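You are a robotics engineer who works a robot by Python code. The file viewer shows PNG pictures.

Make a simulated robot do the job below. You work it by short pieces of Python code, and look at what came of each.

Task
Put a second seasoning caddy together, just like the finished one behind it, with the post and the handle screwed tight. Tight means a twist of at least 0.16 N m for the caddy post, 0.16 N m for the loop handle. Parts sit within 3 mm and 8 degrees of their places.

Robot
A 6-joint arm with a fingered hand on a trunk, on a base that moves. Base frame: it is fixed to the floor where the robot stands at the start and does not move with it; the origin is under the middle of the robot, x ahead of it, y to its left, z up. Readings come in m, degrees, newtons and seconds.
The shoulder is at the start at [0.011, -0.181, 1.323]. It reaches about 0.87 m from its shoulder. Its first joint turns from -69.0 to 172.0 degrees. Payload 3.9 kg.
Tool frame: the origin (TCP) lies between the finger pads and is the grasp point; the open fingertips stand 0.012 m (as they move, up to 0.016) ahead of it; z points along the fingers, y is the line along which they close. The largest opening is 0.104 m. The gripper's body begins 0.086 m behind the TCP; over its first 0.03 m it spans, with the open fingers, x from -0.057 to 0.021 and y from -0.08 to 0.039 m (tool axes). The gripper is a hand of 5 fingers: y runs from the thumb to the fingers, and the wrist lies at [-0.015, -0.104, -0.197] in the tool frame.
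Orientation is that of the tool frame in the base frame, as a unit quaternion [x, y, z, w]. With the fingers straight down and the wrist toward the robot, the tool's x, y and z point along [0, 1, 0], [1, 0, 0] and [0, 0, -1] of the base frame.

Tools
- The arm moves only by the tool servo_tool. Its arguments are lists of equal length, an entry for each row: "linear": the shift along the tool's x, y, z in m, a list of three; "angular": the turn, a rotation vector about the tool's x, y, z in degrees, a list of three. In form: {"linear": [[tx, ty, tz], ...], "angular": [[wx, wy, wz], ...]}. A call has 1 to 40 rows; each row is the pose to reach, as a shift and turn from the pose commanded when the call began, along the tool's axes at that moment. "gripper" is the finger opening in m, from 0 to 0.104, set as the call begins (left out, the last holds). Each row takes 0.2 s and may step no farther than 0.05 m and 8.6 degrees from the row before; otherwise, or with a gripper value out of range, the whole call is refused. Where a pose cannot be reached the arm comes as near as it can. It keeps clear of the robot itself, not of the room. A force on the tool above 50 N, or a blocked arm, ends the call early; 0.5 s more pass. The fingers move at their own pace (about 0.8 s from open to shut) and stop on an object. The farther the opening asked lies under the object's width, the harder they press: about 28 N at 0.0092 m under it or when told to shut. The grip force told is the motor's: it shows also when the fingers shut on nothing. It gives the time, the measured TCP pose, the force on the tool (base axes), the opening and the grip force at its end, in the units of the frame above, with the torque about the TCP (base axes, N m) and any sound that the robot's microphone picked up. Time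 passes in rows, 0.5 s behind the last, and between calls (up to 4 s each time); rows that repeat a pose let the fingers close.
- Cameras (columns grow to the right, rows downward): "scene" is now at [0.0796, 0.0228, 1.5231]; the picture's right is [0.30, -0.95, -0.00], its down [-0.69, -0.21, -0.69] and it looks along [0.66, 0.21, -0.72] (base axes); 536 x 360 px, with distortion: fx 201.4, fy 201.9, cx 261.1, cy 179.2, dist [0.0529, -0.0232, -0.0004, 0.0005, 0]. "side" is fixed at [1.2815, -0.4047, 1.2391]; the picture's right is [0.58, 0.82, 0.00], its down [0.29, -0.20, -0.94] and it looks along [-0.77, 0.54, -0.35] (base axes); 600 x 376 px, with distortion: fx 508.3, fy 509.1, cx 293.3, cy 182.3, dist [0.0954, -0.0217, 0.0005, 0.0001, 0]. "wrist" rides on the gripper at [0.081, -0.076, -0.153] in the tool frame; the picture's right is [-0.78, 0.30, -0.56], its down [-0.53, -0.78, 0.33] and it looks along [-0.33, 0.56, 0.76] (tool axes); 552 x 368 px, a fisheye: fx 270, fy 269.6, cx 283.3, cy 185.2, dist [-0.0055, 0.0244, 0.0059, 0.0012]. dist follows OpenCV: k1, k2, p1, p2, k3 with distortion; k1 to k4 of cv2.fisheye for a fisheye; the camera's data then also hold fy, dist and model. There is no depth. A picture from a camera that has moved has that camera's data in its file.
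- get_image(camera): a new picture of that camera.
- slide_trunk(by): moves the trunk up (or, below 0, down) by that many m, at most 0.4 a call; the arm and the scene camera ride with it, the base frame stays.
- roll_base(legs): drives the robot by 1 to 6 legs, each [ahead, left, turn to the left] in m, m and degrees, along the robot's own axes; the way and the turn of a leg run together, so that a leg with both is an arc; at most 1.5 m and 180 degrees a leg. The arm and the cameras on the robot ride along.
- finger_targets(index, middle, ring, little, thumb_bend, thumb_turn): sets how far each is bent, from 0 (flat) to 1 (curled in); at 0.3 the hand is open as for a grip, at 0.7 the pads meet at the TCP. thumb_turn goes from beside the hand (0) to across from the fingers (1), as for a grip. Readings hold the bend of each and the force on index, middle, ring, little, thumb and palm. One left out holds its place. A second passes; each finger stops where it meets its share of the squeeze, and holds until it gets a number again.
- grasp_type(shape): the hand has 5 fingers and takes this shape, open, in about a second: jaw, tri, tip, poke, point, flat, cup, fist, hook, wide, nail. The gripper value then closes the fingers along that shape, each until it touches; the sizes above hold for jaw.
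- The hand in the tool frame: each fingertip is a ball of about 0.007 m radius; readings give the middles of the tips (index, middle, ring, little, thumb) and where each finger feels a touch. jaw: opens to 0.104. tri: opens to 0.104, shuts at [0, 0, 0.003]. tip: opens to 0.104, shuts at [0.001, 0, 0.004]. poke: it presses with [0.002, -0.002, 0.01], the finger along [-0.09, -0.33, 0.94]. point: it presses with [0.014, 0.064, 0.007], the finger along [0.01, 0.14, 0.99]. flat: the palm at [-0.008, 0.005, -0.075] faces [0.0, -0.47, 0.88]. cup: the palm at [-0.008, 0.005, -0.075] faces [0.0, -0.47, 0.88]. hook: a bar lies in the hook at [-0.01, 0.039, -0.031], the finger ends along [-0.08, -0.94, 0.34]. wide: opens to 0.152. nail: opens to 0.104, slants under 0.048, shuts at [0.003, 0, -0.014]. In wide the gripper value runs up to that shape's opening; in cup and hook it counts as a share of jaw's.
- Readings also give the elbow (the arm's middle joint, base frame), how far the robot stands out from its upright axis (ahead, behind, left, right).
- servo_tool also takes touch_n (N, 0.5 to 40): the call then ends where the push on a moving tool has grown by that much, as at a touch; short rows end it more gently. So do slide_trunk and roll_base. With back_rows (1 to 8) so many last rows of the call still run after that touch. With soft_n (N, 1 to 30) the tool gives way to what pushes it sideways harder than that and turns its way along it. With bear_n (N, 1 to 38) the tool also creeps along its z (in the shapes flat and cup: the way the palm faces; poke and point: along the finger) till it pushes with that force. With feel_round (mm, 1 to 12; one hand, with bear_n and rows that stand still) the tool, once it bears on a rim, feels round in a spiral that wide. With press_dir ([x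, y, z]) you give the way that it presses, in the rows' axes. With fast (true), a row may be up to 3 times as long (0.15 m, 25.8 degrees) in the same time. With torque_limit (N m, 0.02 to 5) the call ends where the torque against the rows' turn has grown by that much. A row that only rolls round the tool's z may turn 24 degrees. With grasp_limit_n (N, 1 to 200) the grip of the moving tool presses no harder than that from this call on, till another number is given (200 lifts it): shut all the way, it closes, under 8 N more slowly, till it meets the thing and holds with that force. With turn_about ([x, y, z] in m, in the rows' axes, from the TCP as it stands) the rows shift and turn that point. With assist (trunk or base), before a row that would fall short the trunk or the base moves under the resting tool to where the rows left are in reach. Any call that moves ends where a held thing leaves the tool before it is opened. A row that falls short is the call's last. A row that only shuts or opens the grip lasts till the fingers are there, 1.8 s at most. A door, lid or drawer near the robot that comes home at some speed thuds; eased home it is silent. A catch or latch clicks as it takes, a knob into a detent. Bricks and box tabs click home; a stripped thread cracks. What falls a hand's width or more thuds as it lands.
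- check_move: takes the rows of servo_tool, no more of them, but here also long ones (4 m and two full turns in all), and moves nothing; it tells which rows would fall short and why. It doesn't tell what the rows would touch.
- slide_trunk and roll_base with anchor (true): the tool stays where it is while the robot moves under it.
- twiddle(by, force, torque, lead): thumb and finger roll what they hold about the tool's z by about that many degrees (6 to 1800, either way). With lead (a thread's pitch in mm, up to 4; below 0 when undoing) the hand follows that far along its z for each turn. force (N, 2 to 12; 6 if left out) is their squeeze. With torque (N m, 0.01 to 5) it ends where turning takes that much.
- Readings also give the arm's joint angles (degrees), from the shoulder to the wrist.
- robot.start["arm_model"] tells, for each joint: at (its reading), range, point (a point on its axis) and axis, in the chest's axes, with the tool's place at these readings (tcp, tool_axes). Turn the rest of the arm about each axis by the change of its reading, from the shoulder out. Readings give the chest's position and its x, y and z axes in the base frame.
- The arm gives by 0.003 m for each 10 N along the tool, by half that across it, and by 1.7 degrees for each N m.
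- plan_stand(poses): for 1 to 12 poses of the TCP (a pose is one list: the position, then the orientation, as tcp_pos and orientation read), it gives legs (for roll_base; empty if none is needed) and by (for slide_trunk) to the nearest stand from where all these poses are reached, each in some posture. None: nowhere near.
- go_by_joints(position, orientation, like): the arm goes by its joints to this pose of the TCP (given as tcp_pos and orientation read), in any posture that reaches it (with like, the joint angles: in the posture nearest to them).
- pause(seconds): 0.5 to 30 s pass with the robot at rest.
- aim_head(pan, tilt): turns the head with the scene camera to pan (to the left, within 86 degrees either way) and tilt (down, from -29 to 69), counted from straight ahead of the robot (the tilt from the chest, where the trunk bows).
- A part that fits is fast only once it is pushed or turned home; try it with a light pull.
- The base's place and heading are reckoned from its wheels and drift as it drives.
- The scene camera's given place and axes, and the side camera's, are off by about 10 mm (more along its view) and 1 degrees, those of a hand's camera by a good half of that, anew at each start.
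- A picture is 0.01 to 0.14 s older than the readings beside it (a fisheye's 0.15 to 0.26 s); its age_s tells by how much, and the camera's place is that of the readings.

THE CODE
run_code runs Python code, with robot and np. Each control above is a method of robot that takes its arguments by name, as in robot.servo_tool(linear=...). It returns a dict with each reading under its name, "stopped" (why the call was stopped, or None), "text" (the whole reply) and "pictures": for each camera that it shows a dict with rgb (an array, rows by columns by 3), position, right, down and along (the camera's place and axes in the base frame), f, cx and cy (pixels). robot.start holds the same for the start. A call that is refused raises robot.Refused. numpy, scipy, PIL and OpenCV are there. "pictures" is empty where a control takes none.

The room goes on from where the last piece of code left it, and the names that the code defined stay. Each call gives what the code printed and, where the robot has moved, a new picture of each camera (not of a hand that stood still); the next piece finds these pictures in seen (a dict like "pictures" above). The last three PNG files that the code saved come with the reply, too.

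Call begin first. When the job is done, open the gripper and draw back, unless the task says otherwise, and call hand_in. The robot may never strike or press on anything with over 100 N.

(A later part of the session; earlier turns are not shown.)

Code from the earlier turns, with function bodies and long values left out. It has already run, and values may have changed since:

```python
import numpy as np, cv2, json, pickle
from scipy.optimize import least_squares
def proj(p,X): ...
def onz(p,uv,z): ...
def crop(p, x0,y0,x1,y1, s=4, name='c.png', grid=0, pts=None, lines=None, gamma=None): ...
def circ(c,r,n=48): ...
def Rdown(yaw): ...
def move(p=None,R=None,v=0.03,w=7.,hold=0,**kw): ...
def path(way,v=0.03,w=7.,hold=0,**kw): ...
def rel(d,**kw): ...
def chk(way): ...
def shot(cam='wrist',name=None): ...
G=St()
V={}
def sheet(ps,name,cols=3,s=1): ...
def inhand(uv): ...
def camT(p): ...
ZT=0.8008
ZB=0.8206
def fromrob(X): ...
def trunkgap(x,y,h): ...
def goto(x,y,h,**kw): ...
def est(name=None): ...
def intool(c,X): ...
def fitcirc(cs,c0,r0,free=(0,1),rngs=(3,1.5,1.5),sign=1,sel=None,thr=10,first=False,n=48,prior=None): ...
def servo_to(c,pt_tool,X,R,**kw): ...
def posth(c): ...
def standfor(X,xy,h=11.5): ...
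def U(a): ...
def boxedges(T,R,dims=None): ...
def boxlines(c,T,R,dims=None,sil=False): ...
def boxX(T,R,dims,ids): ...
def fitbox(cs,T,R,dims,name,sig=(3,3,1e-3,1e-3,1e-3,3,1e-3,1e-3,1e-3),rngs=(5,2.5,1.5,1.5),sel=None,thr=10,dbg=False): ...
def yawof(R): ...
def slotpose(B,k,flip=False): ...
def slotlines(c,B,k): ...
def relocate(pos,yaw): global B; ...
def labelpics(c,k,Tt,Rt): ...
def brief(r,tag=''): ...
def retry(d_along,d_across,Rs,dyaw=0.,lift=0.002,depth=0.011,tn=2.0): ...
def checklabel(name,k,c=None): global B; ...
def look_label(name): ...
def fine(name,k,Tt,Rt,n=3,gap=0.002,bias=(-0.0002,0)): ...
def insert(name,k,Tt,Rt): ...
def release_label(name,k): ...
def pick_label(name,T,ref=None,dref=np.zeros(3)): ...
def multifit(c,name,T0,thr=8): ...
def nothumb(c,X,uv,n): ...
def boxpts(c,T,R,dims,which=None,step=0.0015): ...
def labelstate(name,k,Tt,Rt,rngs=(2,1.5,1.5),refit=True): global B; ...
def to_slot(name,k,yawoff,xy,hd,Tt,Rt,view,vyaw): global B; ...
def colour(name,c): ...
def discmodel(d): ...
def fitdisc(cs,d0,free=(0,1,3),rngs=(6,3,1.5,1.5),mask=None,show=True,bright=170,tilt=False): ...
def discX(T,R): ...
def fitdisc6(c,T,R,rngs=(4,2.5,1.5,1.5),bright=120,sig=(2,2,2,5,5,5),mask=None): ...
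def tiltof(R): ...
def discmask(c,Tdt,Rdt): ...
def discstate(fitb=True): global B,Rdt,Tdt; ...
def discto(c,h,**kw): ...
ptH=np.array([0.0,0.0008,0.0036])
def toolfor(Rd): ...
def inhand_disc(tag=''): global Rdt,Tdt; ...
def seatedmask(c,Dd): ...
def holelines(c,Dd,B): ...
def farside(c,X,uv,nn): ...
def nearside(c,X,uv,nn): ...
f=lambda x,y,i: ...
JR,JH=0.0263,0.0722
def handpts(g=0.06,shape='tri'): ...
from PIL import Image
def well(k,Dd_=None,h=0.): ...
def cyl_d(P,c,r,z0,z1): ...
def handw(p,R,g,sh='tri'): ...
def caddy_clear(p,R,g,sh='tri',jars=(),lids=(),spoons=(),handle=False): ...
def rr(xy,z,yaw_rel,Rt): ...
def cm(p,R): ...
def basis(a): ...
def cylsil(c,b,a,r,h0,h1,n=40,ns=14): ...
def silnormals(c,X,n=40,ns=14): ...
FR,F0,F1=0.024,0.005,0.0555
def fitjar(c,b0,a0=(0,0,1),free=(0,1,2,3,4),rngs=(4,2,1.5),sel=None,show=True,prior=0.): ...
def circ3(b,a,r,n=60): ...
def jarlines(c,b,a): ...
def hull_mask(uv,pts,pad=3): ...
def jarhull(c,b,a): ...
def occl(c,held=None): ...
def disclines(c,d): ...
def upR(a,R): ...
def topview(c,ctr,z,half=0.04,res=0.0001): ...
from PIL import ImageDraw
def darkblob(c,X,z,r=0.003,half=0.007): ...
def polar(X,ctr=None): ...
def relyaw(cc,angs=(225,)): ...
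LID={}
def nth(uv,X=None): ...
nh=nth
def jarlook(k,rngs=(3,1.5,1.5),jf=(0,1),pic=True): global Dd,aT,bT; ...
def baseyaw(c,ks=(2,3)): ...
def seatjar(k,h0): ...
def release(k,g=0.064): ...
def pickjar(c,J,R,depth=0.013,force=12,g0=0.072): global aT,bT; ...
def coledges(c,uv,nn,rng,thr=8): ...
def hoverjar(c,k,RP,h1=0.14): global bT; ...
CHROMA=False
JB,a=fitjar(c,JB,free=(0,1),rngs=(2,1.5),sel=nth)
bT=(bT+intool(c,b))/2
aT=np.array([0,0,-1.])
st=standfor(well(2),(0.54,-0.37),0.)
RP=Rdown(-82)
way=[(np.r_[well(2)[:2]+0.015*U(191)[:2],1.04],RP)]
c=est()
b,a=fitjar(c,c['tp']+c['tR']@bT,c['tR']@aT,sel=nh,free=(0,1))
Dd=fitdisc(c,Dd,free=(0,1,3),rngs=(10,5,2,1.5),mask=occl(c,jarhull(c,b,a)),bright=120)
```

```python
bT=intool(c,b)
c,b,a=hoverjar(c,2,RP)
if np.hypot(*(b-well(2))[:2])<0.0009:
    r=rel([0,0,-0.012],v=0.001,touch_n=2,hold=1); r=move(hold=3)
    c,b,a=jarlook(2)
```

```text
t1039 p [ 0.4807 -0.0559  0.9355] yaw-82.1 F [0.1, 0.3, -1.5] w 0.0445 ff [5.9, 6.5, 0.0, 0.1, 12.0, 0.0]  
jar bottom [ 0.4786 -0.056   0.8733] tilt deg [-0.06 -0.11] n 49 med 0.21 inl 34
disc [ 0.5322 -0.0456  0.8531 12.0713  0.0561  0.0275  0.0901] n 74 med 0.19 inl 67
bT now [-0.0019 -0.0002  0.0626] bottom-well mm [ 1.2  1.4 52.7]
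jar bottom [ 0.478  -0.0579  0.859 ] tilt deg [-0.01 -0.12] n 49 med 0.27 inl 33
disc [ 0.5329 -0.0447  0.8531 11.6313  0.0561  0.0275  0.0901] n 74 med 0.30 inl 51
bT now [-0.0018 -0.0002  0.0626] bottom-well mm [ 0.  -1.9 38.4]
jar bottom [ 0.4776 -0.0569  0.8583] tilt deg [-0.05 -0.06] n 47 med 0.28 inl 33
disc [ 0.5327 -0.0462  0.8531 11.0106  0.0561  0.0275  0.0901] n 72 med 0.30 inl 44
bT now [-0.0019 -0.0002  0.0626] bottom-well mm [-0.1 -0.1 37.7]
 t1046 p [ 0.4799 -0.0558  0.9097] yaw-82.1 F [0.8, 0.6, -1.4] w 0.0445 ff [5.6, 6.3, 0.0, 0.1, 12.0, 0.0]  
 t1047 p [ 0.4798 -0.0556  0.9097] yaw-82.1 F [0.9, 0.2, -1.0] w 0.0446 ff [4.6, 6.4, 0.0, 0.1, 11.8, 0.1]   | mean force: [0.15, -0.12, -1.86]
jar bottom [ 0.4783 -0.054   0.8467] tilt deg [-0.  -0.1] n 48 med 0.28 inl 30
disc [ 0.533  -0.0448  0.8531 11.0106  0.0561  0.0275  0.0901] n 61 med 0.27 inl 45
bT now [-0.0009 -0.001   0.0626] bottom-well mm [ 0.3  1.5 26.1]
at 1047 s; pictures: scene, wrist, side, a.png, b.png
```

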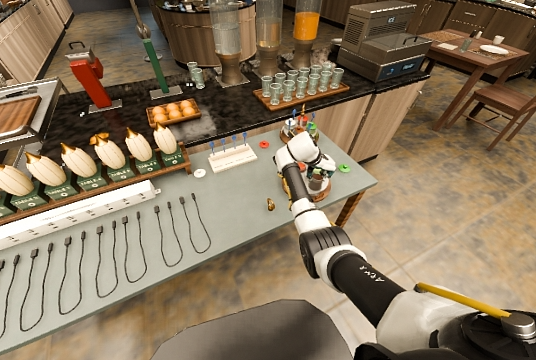

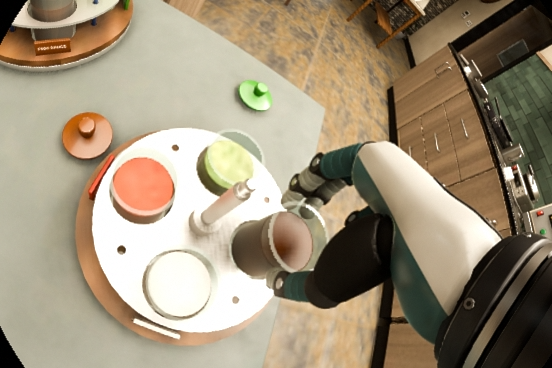

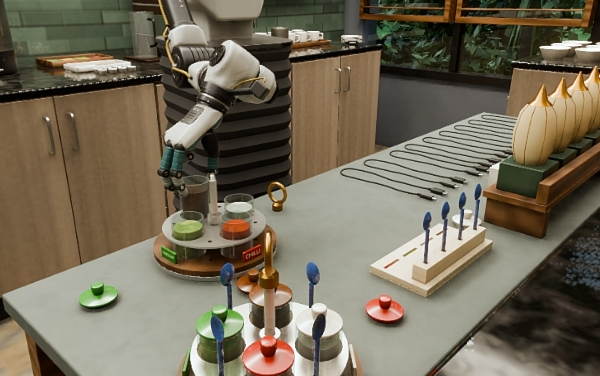

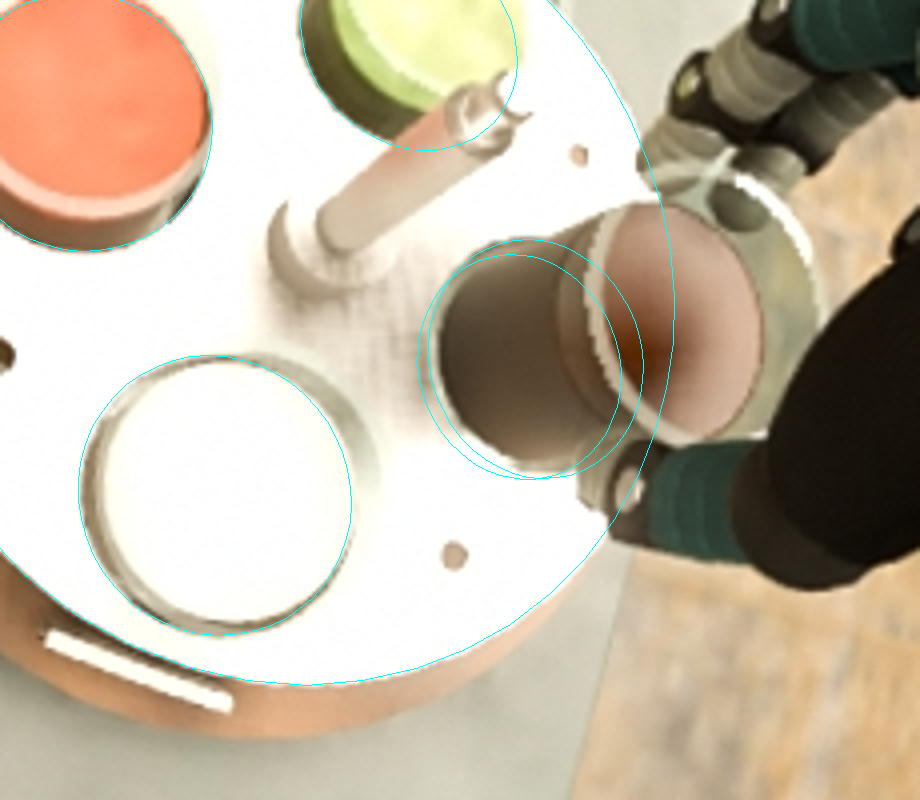

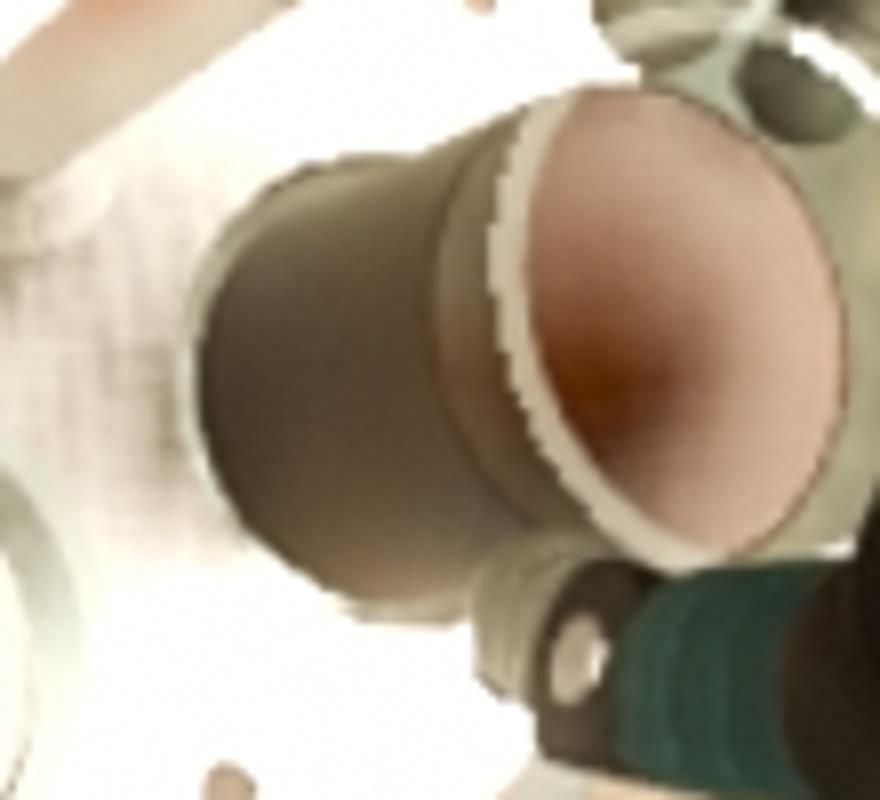

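```python
rel([0,-0.0006,0],hold=2,quiet=True)
c,h=seatjar(2,b[2]-ZB)
if h<-0.0065:
    release(2); c=est()
    Dd=fitdisc(c,Dd,free=(0,1,3),rngs=(3,1.5,1.5),mask=occl(c),bright=120)
    crop(c,40,110,300,340,4,'a.png')
    p=shot('side'); crop(p,130,150,310,300,5,'b.png')
```

```text
t1050 p [ 0.4803 -0.0573  0.8864] yaw-82.0 F [1.2, 0.2, -2.5] w 0.0449 ff [5.1, 6.1, 0.1, 0.0, 11.2, 0.0]  
!! err 0.0038 0.4
 t1055 p [ 0.4797 -0.0555  0.874 ] yaw-82.1 F [-0.1, 0.1, -1.7] w 0.0443 ff [5.1, 6.1, 0.0, 0.1, 11.4, 0.1] STOP:stopped in row 20: the force on the tool changed by as much  
 t1056 p [ 0.4798 -0.0559  0.8738] yaw-82.1 F [-0.6, 1.0, -1.2] w 0.0443 ff [5.1, 5.8, 0.1, 0.1, 11.7, 0.1]   | mean force: [0.13, 0.31, -0.88]
bottom h mm -9.9
 t1058 p [ 0.4799 -0.0568  0.8739] yaw-82.1 F [0.4, -0.2, 0.2] w 0.0539 ff [0.0, 0.1, 0.0, 0.0, 0.1, 0.0]   | mean force: [0.05, 0.24, -0.18]
 t1063 p [ 0.4782 -0.0553  0.964 ] yaw-82.1 F [-0.6, -1.0, 0.3] w 0.0644 ff [0.0, 0.1, 0.0, 0.0, 0.0, 0.0]   | mean force: [-0.08, 0.45, 0.27]
disc [ 0.5316 -0.045   0.8531 11.0106  0.0561  0.0275  0.0901] n 69 med 0.20 inl 66
at 1063 s; pictures: scene, wrist, side, a.png, b.png
```

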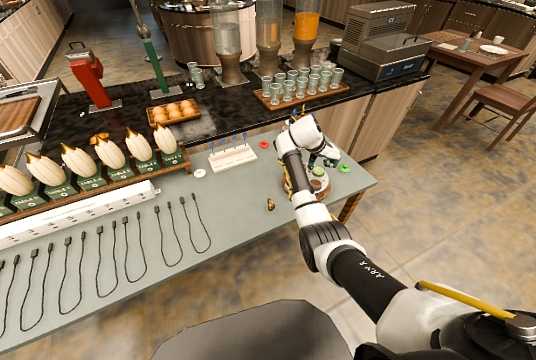

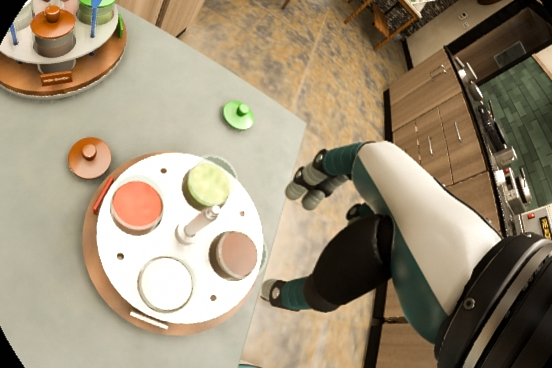

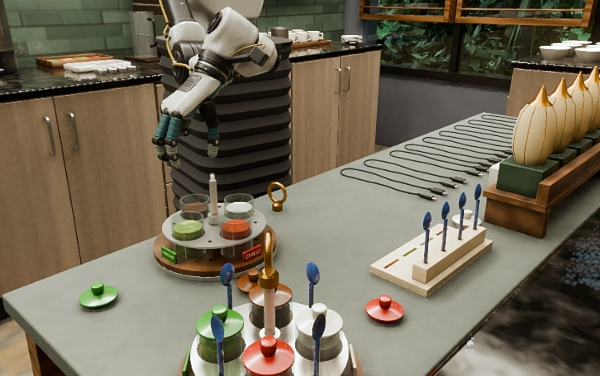

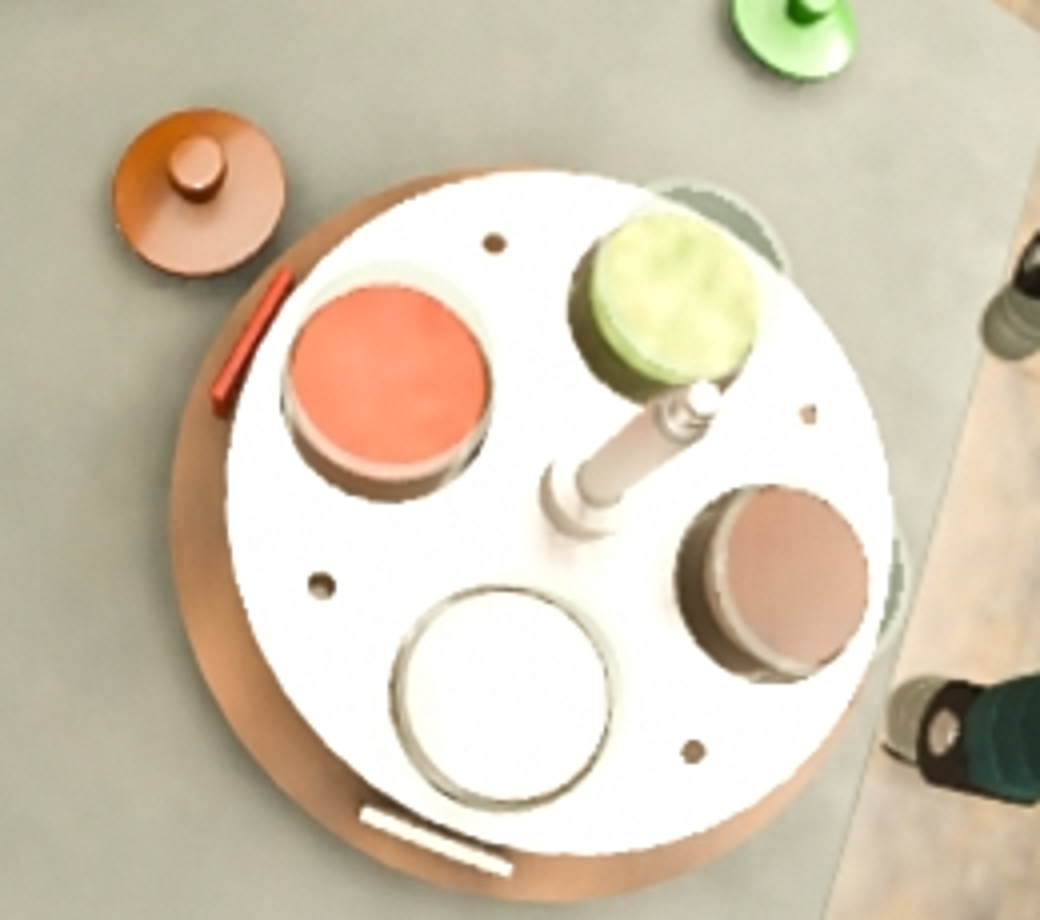

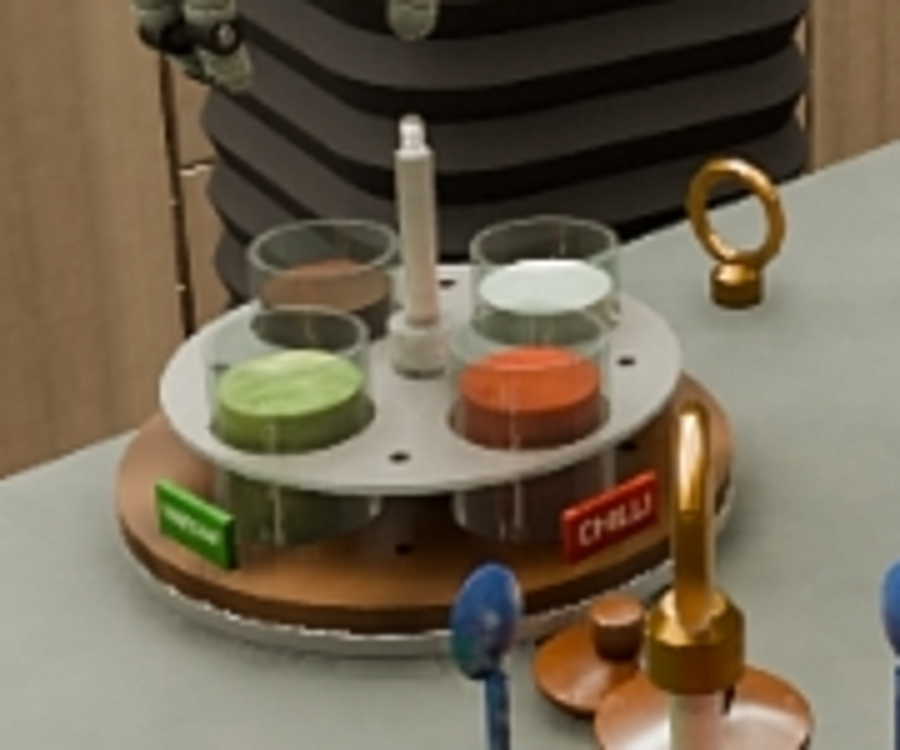

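```python
V['alljars']=c
for k in range(4):
    out=[]
    for yaw in range(-60,91,15):
        R=Rdown(yaw); o=[j for j in range(4) if j!=k]
        d=caddy_clear(well(k,h=0.080)-R@ptH,R,0.03,lids=o); out.append((yaw,d['post'],min(d['l%d'%j] for j in o)))
    print(k,out)
p=shot('side'); crop(p,70,270,130,320,12,'a.png'); crop(p,355,285,415,335,12,'b.png')
crop(V['bj'],55,105,120,170,12,'c.png')
```

```text
0 [(-60, 10, 25), (-45, 18, 22), (-30, 21, 22), (-15, 12, 23), (0, 5, 27), (15, 3, 29), (30, 8, 25), (45, 16, 22), (60, 26, 22), (75, 34, 23), (90, 42, 27)]
1 [(-60, -4, 21), (-45, 6, 21), (-30, 1, 22), (-15, -1, 21), (0, -1, 22), (15, 5, 25), (30, 10, 25), (45, 18, 22), (60, 21, 22), (75, 12, 23), (90, 5, 27)]
2 [(-60, 30, 21), (-45, 20, 21), (-30, 11, 22), (-15, 4, 21), (0, 3, 22), (15, -2, 24), (30, -4, 21), (45, 6, 21), (60, 1, 22), (75, -1, 21), (90, -1, 22)]
3 [(-60, 8, 25), (-45, 16, 22), (-30, 26, 22), (-15, 34, 23), (0, 42, 27), (15, 36, 24), (30, 30, 21), (45, 20, 21), (60, 11, 22), (75, 4, 21), (90, 3, 22)]
at 1063 s; pictures: a.png, b.png, c.png
```

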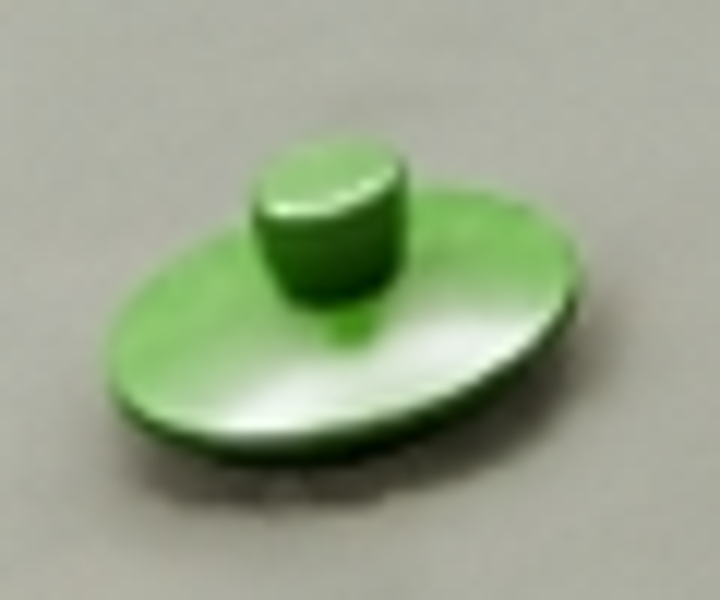

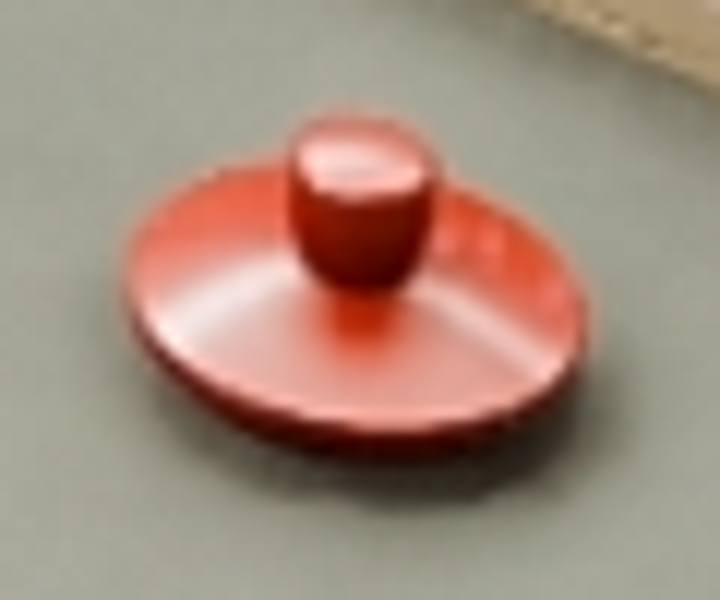

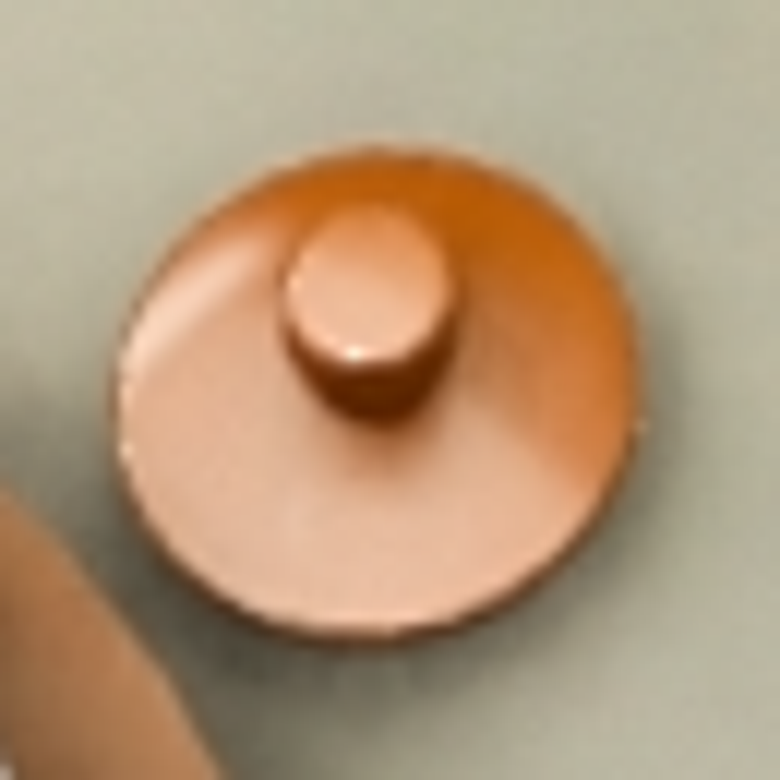

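```python
c=V['alljars']
LID['brown']=onz(c,(89,150),0.8245); LID['green']=onz(c,(242.5,108.5),0.8245); print(LID)
MC=np.array([0.862,-0.143])
def other_clear(p,R,g,sh='tri'):
    P=handw(p,R,g,sh)
    return {'mbase':round(1000*cyl_d(P,MC,0.11,ZT,0.84).min()),'mbody':round(1000*cyl_d(P,MC,0.092,ZT,0.935).min()),'mhandle':round(1000*cyl_d(P,MC,0.03,ZT,1.0).min()),'base':round(1000*cyl_d(P,Dd,0.108,ZT,ZB+0.02).min())}
for yaw in range(-75,91,15):
    R=Rdown(yaw); p=LID['brown']-[0,0,0.005]-R@ptH
    print(yaw,caddy_clear(p,R,0.034,jars=(0,1,2,3)),other_clear(p,R,0.034))
```

```text
{'red': array([0.8436, 0.0572, 0.8245]), 'brown': array([ 0.6767, -0.0538,  0.8245]), 'green': array([ 0.5742, -0.257 ,  0.8245])}
-75 {'post': 82, 'disc': 18, 'hub': 87, 'j0': 23, 'j1': 92, 'j2': 123, 'j3': 57} {'mbase': 57, 'mbody': 72, 'mhandle': 134, 'base': 20}
-60 {'post': 71, 'disc': 24, 'hub': 94, 'j0': 30, 'j1': 85, 'j2': 122, 'j3': 64} {'mbase': 52, 'mbody': 67, 'mhandle': 129, 'base': 12}
-45 {'post': 54, 'disc': 20, 'hub': 92, 'j0': 21, 'j1': 79, 'j2': 114, 'j3': 72} {'mbase': 50, 'mbody': 65, 'mhandle': 127, 'base': 5}
-30 {'post': 41, 'disc': 14, 'hub': 85, 'j0': 14, 'j1': 78, 'j2': 104, 'j3': 71} {'mbase': 46, 'mbody': 60, 'mhandle': 122, 'base': -1}
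-15 {'post': 36, 'disc': 10, 'hub': 81, 'j0': 11, 'j1': 82, 'j2': 100, 'j3': 68} {'mbase': 43, 'mbody': 57, 'mhandle': 119, 'base': -3}
0 {'post': 40, 'disc': 9, 'hub': 80, 'j0': 12, 'j1': 89, 'j2': 101, 'j3': 63} {'mbase': 45, 'mbody': 59, 'mhandle': 121, 'base': -4}
15 {'post': 48, 'disc': 11, 'hub': 83, 'j0': 18, 'j1': 79, 'j2': 109, 'j3': 61} {'mbase': 50, 'mbody': 57, 'mhandle': 119, 'base': -2}
30 {'post': 26, 'disc': 16, 'hub': 88, 'j0': 26, 'j1': 78, 'j2': 95, 'j3': 61} {'mbase': 48, 'mbody': 52, 'mhandle': 114, 'base': 1}
45 {'post': 16, 'disc': 24, 'hub': 92, 'j0': 36, 'j1': 84, 'j2': 88, 'j3': 66} {'mbase': 46, 'mbody': 50, 'mhandle': 112, 'base': 8}
60 {'post': 28, 'disc': 32, 'hub': 95, 'j0': 46, 'j1': 98, 'j2': 90, 'j3': 73} {'mbase': 48, 'mbody': 53, 'mhandle': 115, 'base': 16}
75 {'post': 53, 'disc': 42, 'hub': 107, 'j0': 53, 'j1': 119, 'j2': 103, 'j3': 77} {'mbase': 53, 'mbody': 57, 'mhandle': 119, 'base': 24}
90 {'post': 83, 'disc': 38, 'hub': 115, 'j0': 44, 'j1': 111, 'j2': 124, 'j3': 81} {'mbase': 62, 'mbody': 51, 'mhandle': 107, 'base': 21}
at 1063 s; pictures: none, as the robot has not moved
```

```python
RL=Rdown(-68)
ct_=camT(c); print(ct_['position'])
p=np.r_[Dd[:2],0]-RL@np.array(ct_['position']); p[2]=0.975
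r=path([(np.r_[G.p[:2],0.99],G.R),(np.r_[p[:2],0.99],RL),(p,RL)],v=0.015,hold=4,gripper=0.036)
c=est(); V['top1']=c
def fitdisc_outer(c,d,held=None,rngs=(4,2,1.5),free=(0,1)):
    return fitdisc(c,d,free=free,rngs=rngs,mask=occl(c,held),bright=120)
Dd=fitdisc_outer(c,Dd)
ang=[]
for k in range(4):
    X,r_,im=darkblob(c,np.r_[Dd[:2]+0.0705*U(Dd[3]+45+90*k)[:2],Dd[2]],Dd[2]); print('hole',k,polar(X),r_.round(2)); ang.append(polar(X)[1]-45-90*k)
Dd[3]=np.mean(ang); print(Dd[3])
JO={}; L=[]
for k in range(4):
    x,q=fitcirc(c,well(k,h=0.063),JR,free=(0,1),rngs=(2.5,1.5,1.),thr=6); x2,q2=fitcirc(c,well(k,h=0.0455),FR,free=(0,1),rngs=(2.5,1.5,1.),thr=6)
    print(k,'rim',((x[:2]-well(k)[:2])*1000).round(1),q,'fill',((x2[:2]-well(k)[:2])*1000).round(1),q2); L+=[proj(c,circ(x[:3],JR))]
im,tp_=topview(c,Dd,ZB+0.063,0.1,0.0002); I=Image.fromarray(im); D_=ImageDraw.Draw(I)
for k in range(4): D_.line([tuple(u) for u in tp_(circ(well(k),JR))],fill=(0,160,255))
I.save('a.png')
```

```text
[ 0.09   -0.0797 -0.1569]
 t1066 p [ 0.4793 -0.1518  0.9758] yaw-68.0 F [0.7, 0.4, 0.3] w 0.0354 ff [0.0, 0.0, 0.0, 0.0, 0.0, 0.1]   | mean force: [0.18, 0.01, -0.37]
disc [ 0.5324 -0.0454  0.8531 11.0106  0.0561  0.0275  0.0901] n 52 med 0.25 inl 43
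hole 0 (71.0, 57.02) 3.27
hole 1 (71.4, 146.62) 3.42
hole 2 (70.6, 236.56) 3.16
hole 3 (70.6, 326.83) 3.16
11.757499999999999
0 rim [-0.1 -1.8] (33, 14, 0.62) fill [0.1 1.3] (46, 26, 0.32)
1 rim [-0.5  0. ] (27, 13, 0.53) fill [ 0.7 -0.1] (48, 44, 0.17)
2 rim [1.  0.6] (31, 18, 0.37) fill [ 0.2 -0.5] (45, 25, 0.4)
3 rim [0.2 0.2] (31, 18, 0.44) fill [ 0.7 -0. ] (47, 28, 0.4)
at 1066 s; pictures: scene, wrist, side, a.png
```

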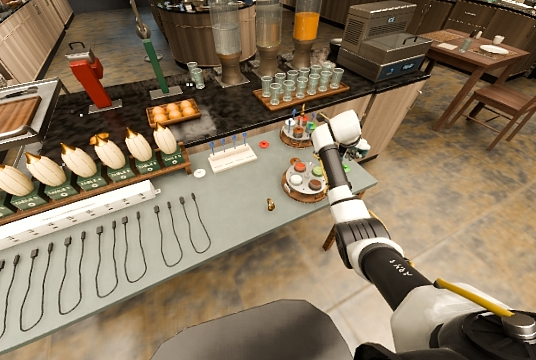

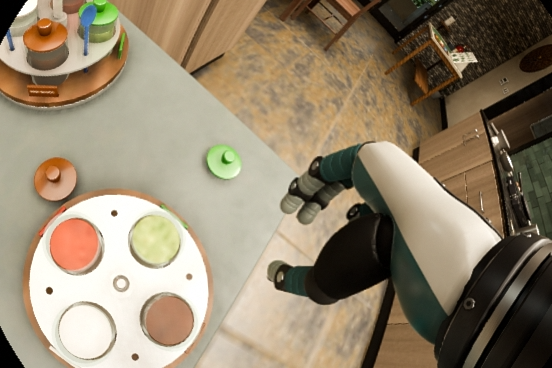

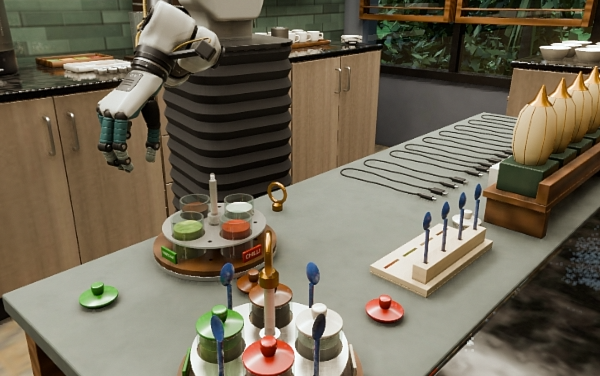

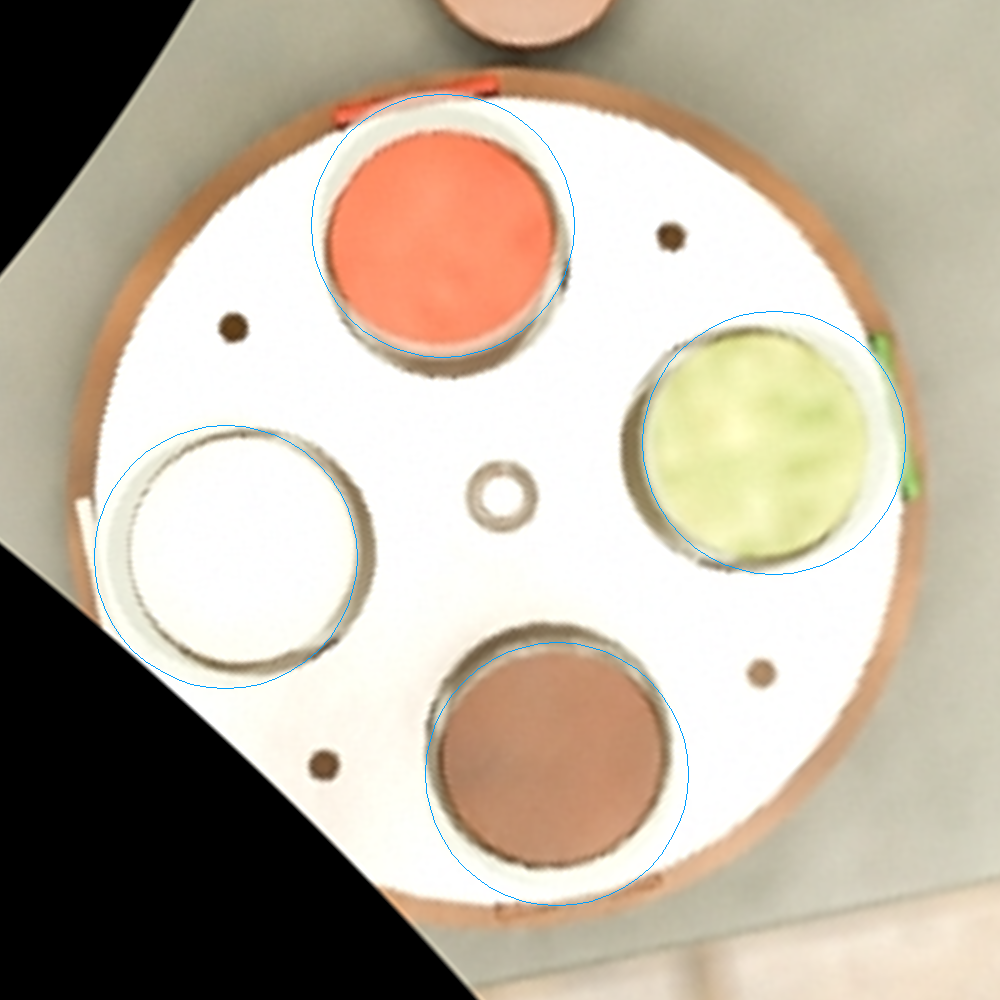

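```python
JO={0:np.array([0.0001,0.0007,0]),1:np.array([0.0003,0,0]),2:np.array([0.0005,0,0]),3:np.array([0.0005,0,0])}
LID['brown']=onz(c,(54.5,174),0.8245); LID['green']=onz(c,(228,155.5),0.8245); print(LID)
for h in (-8,0):
  for xy in [(0.56,-0.34),(0.6,-0.34),(0.62,-0.3)]:
    st=standfor(LID['brown'],xy,h); print(h,xy,np.round(st,3),round(trunkgap(*st),3),rr(xy,0.823,-68-h,np.eye(3))[1:],rr(xy,0.99,-68-h,np.eye(3))[1:])
```

```text
{'red': array([0.8436, 0.0572, 0.8245]), 'brown': array([ 0.6748, -0.0545,  0.8245]), 'green': array([ 0.5753, -0.2587,  0.8245])}
-8 (0.56, -0.34) [ 0.168  0.36  -8.   ] -0.022 (np.float64(0.1), np.float64(26.0)) (np.float64(0.0), np.float64(23.0))
-8 (0.6, -0.34) [ 0.128  0.366 -8.   ] 0.016 (np.float64(0.0), np.float64(25.0)) (np.float64(0.0), np.float64(26.0))
-8 (0.62, -0.3) [ 0.103  0.329 -8.   ] 0.048 (np.float64(0.1), np.float64(22.0)) (np.float64(0.0), np.float64(21.0))
0 (0.56, -0.34) [0.115 0.286 0.   ] 0.052 (np.float64(0.0), np.float64(25.0)) (np.float64(0.0), np.float64(21.0))
0 (0.6, -0.34) [0.075 0.286 0.   ] 0.091 (np.float64(0.0), np.float64(25.0)) (np.float64(0.0), np.float64(25.0))
0 (0.62, -0.3) [0.055 0.246 0.   ] 0.119 (np.float64(0.0), np.float64(12.0)) (np.float64(0.1), np.float64(20.0))
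at 1066 s; pictures: none, as the robot has not moved
```

```python
path([(np.r_[G.p[:2],1.02],RL),(fromrob([0.55,-0.36,1.02]),RL)],v=0.02,quiet=True)
goto(*standfor(LID['brown'],(0.585,-0.34),0.))
K=LID['brown']
r=path([(np.r_[K[:2],1.02],RL),(np.r_[K[:2],0.95],RL)],v=0.015,hold=4)
c1=est()
r=move(np.r_[K[:2]+[0.005,0],0.905],RL,v=0.008,touch_n=3,hold=4); move(hold=2,quiet=True)
c2=est()
ims=[]
for cc in (c1,c2):
    uv=proj(cc,K-[0,0,0.015]).astype(int); print(uv); ims.append(cc['rgb'][uv[1]-40:uv[1]+40,uv[0]-40:uv[0]+40])
sheet(ims,'a.png',2,8)
```

```text
roll t1070 p [ 0.6424 -0.0746  1.019 ] yaw-68.0 F [0.1, -0.3, 0.3] w 0.0354 ff [0.0, 0.0, 0.0, 0.0, 0.1, 0.0]  
  base [0.0867, 0.2842, -0.0] q [36.6, 4.7, 0.0, 80.9, -29.9, -98.8, 56.0]
 t1073 p [ 0.6766 -0.0534  0.9492] yaw-68.0 F [0.1, -0.6, 0.8] w 0.0354 ff [0.0, 0.0, 0.0, 0.0, 0.0, 0.0]   | mean force: [0.09, -0.19, 0.02]
 t1075 p [ 0.6796 -0.0549  0.9057] yaw-68.0 F [0.3, 0.1, 0.5] w 0.0354 ff [0.1, 0.0, 0.0, 0.0, 0.0, 0.0]   | mean force: [-0.03, -0.2, -0.35]
[222 258]
[240 258]
at 1076 s; pictures: scene, wrist, side, a.png
```

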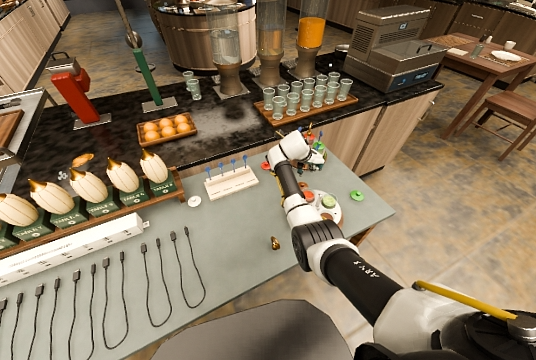

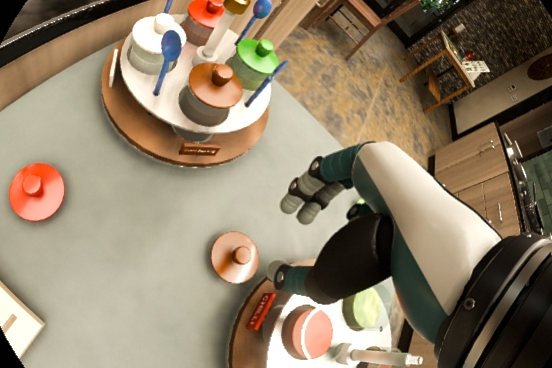

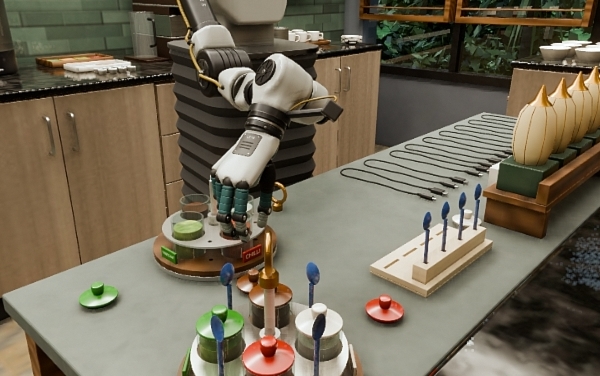

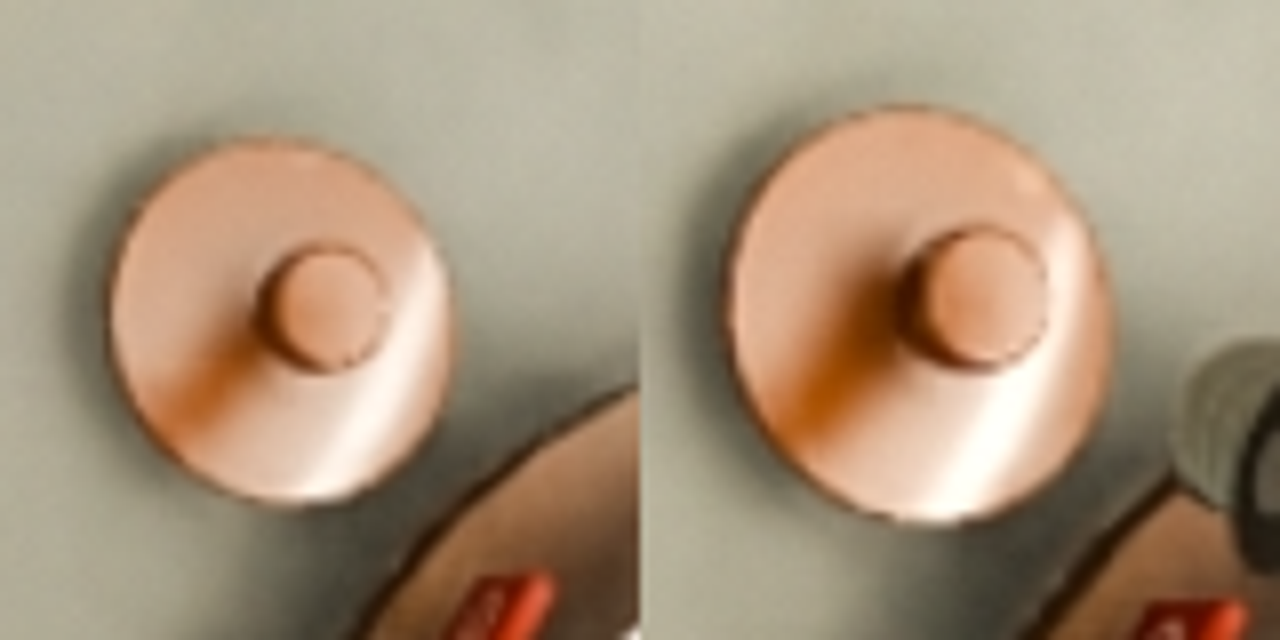

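```python
LR=0.0265; LH=0.0185; LT=0.0025; KR=0.008
def edges2(c,uv,nn,rng,mode,thr=8):
    global CHROMA
    CHROMA=(mode=='c'); return coledges(c,uv,nn,rng,thr)
def fitlid(c,K,a=(0,0,1.),free=(0,1),rngs=(4,2,1.5),sel=None,mode='c',show=True):
    y=np.r_[K,LR].astype(float); free=list(free); a=np.array(a,float)
    for rng in rngs:
        def mod(y): return cylsil(c,y[:3],a,y[3],-LH-LT,-LH,n=64,ns=2)[0][:64]
        X=mod(y); uv=proj(c,X); t=np.r_[np.gradient(uv[:32],axis=0),np.gradient(uv[32:],axis=0)]; nn=np.c_[t[:,1],-t[:,0]]; nn/=np.linalg.norm(nn,axis=1)[:,None]; nn*=np.sign(((uv-uv.mean(0))*nn).sum(1))[:,None]
        off,ok=edges2(c,uv,nn,rng,mode); e=uv+nn*off[:,None]
        if sel is not None: ok&=sel(uv,X)
        def f(d):
            z=y.copy(); z[free]+=d/1000; return ((proj(c,mod(z))-e)*nn).sum(1)[ok]
        s=least_squares(f,np.zeros(len(free)),loss='cauchy',f_scale=max(0.3,rng/5)); y[free]+=s.x/1000
    if show: print('lid',y,'n',ok.sum(),'med %.2f'%np.median(np.abs(s.fun)),'inl',(np.abs(s.fun)<0.5).sum())
    return y[:3]
def lidlines(c,K,a=np.array([0,0,1.])): return [proj(c,circ3(K,a,KR)),proj(c,circ3(K-a*LH,a,LR))]
for cc,uv in ((c1,(222.25,255.9)),(c2,(242.4,254.5))):
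    K=onz(cc,uv,0.8245); print('knob',K)
    for m in 'cl':
        K2=fitlid(cc,K,free=(0,1,3),mode=m)
    x,q=fitcirc(cc,K,KR,free=(0,1,3),rngs=(1.5,1.),thr=5); print(x,q)
p=shot('side')
K=fitlid(c2,K)
crop(c2,195,215,285,300,9,'a.png',lines=lidlines(c2,K))
```

```text
knob [ 0.6801 -0.0509  0.8245]
lid [ 0.6793 -0.0523  0.8245  0.0274] n 64 med 0.12 inl 64
lid [ 0.6792 -0.0519  0.8245  0.0263] n 64 med 0.22 inl 60
[ 0.6786 -0.0515  0.8245  0.0083] (48, 36, 0.2)
knob [ 0.6797 -0.0529  0.8245]
lid [ 0.679  -0.054   0.8245  0.0273] n 64 med 0.14 inl 58
lid [ 0.6787 -0.0535  0.8245  0.0262] n 64 med 0.25 inl 51
[ 0.6785 -0.053   0.8245  0.0081] (47, 38, 0.16)
lid [ 0.6798 -0.0537  0.8245  0.0265] n 64 med 0.37 inl 37
at 1076 s; pictures: a.png
```

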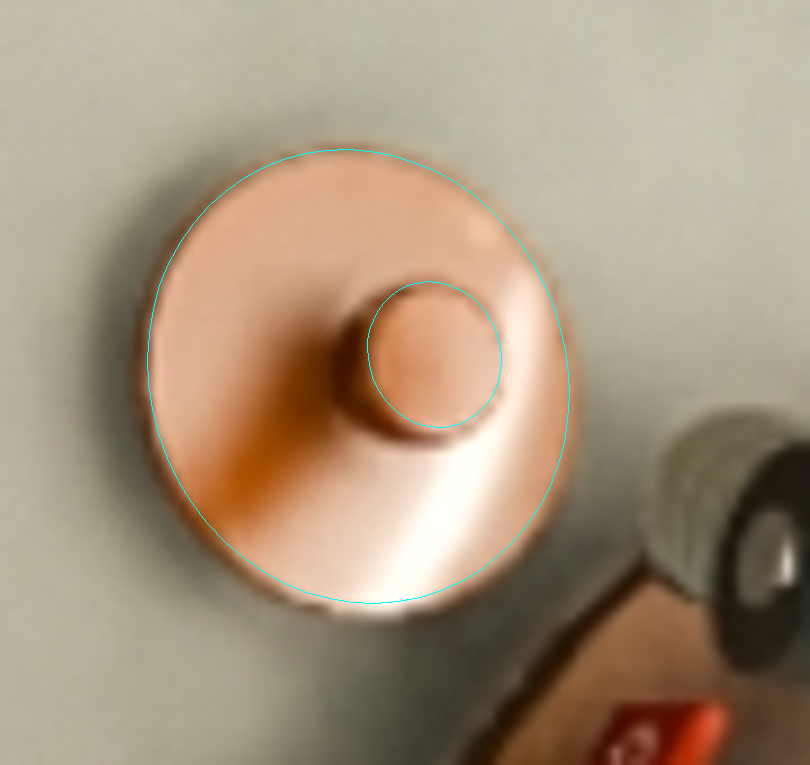

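```python
LR=0.0273; LH=0.0175
K=fitlid(c2,K)
ptK=np.array([0,0.001,0.0036]); ZK=0.8245
Dd=fitdisc_outer(c2,Dd,rngs=(8,4,2,1.5))
p=K-[0,0,0.0045]-RL@ptK; print(caddy_clear(p,RL,0.03,jars=(0,1,2,3)),other_clear(p,RL,0.03))
r=servo_to(c2,ptK,K+[0,0,0.02],RL,v=0.006,touch_n=2.5,hold=1,gripper=0.03); print(r['stopped']); move(hold=4,quiet=True)
c=est(); K=fitlid(c,K,sel=lambda uv,X:~inhand(uv))
crop(c,200,170,340,310,7,'a.png',lines=lidlines(c,K))
```

```text
lid [ 0.6792 -0.0535  0.8245  0.0273] n 64 med 0.14 inl 60
disc [ 0.5346 -0.0445  0.8531 11.7575  0.0561  0.0275  0.0901] n 19 med 0.15 inl 18
{'post': 77, 'disc': 22, 'hub': 90, 'j0': 26, 'j1': 89, 'j2': 124, 'j3': 59} {'mbase': 54, 'mbody': 68, 'mhandle': 130, 'base': 16}
None
lid [ 0.6787 -0.0543  0.8245  0.0273] n 43 med 0.23 inl 34
at 1080 s; pictures: scene, wrist, side, a.png
```

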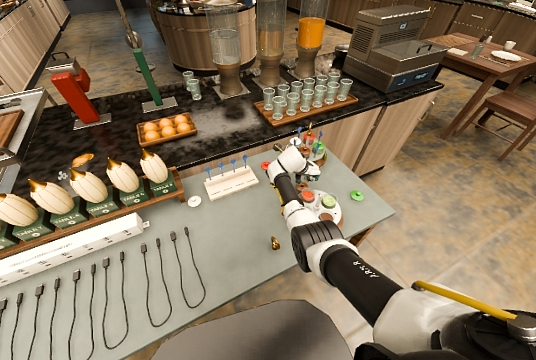

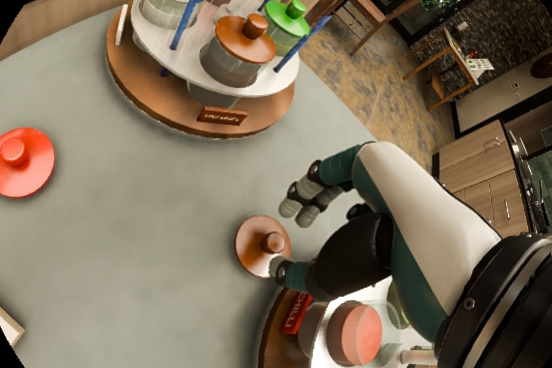

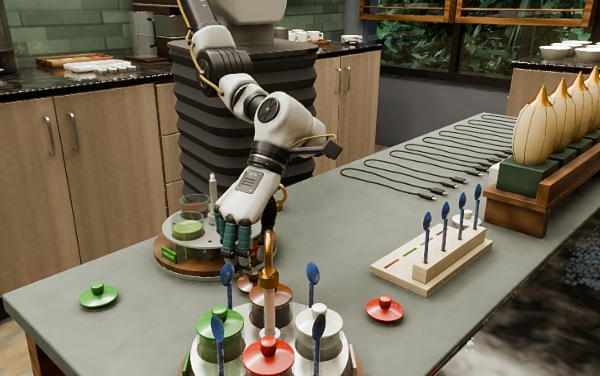

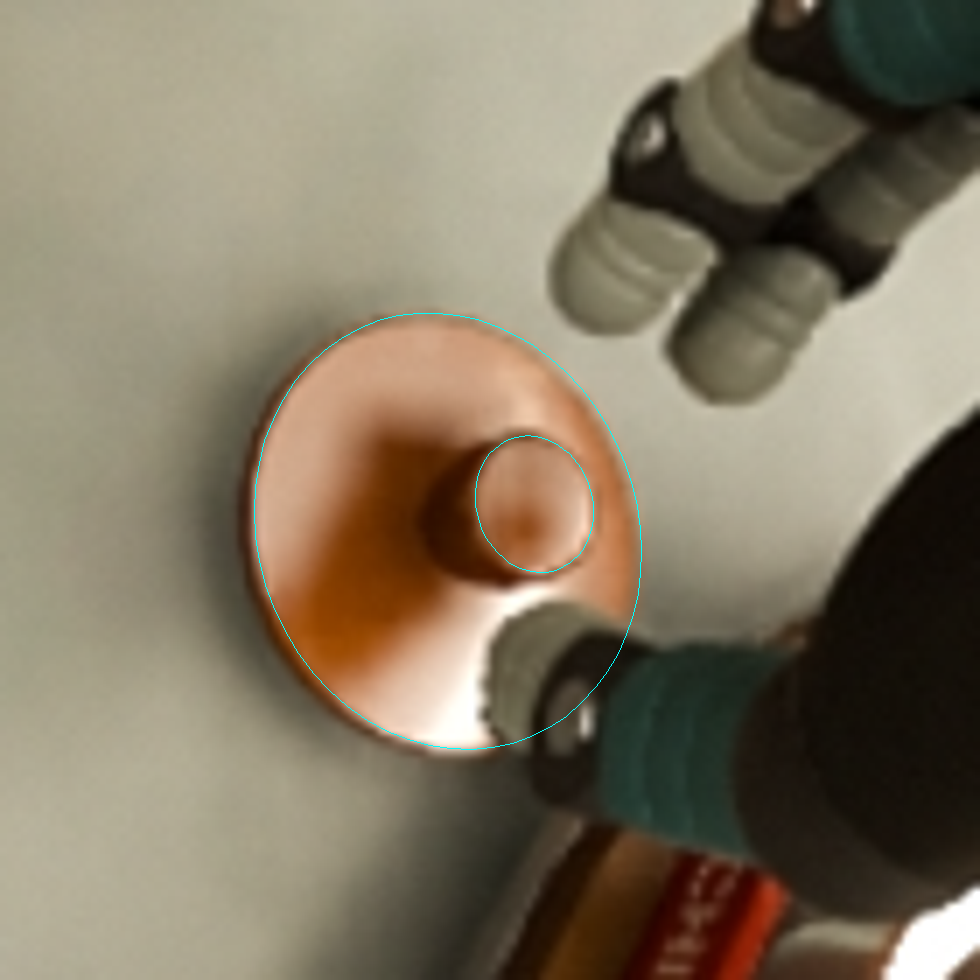

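```python
def handmask(c,g=None):
    """True for pixels off the hand, from the reported fingertips"""
    ft=np.array(G.last['fingertips']); cT=camT(c); T=proj(cT,ft[[0,1,4]])
    def m(uv,X=None):
        ok=np.ones(len(uv),bool)
        for t,d in zip(T,[(0.62,-0.78),(0.7,-0.7),(0.97,0.25)]):
            q=uv-t; s=np.clip(q@np.array(d),0,200); ok&=np.linalg.norm(q-s[:,None]*np.array(d),axis=1)>13+0.12*s
        ok&=~((uv[:,0]>306)&(uv[:,1]>215+ (340-uv[:,0])*1.2))
        return ok
    return m
def picklid(c,K,R,mode='c',force=8,dz=0.0045):
    global KT,aT
    r=servo_to(c,ptK,K-[0,0,dz-0.012],R,v=0.004,hold=1); 
    r=rel([0,0,-0.012],v=0.002,touch_n=2,hold=1,quiet=True); print('descent',r['stopped']); move(hold=3,quiet=True)
    c=est(); K=fitlid(c,K,sel=handmask(c),mode=mode,rngs=(3,1.5,1.5))
    e=intool(c,K-[0,0,dz])-ptK; print('offset in tool mm',(e*1000).round(1)); assert np.linalg.norm(e)<0.004
    if np.linalg.norm(e)>0.0007: rel(G.R@e,hold=3,quiet=True)
    r=move(gripper=0.0,hold=7,grasp_limit_n=5,quiet=True)
    r=move(gripper=0.0,hold=4,grasp_limit_n=force); print(r['fingertips'])
    c=est(); K=fitlid(c,K,sel=handmask(c),mode=mode,rngs=(3,1.5,1.5)); KT=intool(c,K); aT=G.R.T@[0,0,1.]; print('on table',KT)
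    r=rel([0,0,0.015],v=0.003,hold=4)
    c=est(); K=fitlid(c,c['tp']+c['tR']@KT,c['tR']@aT,sel=handmask(c),mode=mode,rngs=(3,1.5,1.5)); KT=intool(c,K); print('lifted',KT)
    crop(c,220,170,350,300,7,'a.png',lines=lidlines(c,K,c['tR']@aT))
    return c,K
c,K=picklid(c,K,RL)
```

```text
descent None
lid [ 0.679  -0.0543  0.8245  0.0273] n 39 med 0.25 inl 34
offset in tool mm [ 0.2 -1.4  0.2]
 t1088 p [ 0.6782 -0.053   0.825 ] yaw-68.0 F [-0.5, -0.9, 4.2] w 0.0068 ff [7.8, 2.8, 0.1, 0.1, 8.6, 0.0]   | mean force: [-0.34, -0.18, 3.18]
[[0.0094, 0.01, 0.0051], [-0.0092, 0.009, 0.0039], [-0.0246, -0.0042, -0.0651], [-0.0373, -0.0057, -0.0698], [-0.0007, -0.016, 0.0031]]
lid [ 0.6782 -0.0532  0.8245  0.0273] n 39 med 0.26 inl 30
on table [-0.0002  0.0001  0.0003]
 t1090 p [ 0.6787 -0.053   0.8391] yaw-68.0 F [0.9, -0.7, -0.3] w 0.0076 ff [6.5, 2.1, 0.1, 0.0, 8.8, 0.0]   | mean force: [0.1, -0.29, -0.26]
lid [ 0.6782 -0.0525  0.8381  0.0273] n 40 med 0.21 inl 30
lifted [ 0.0001 -0.      0.0003]
at 1090 s; pictures: scene, wrist, side, a.png
```

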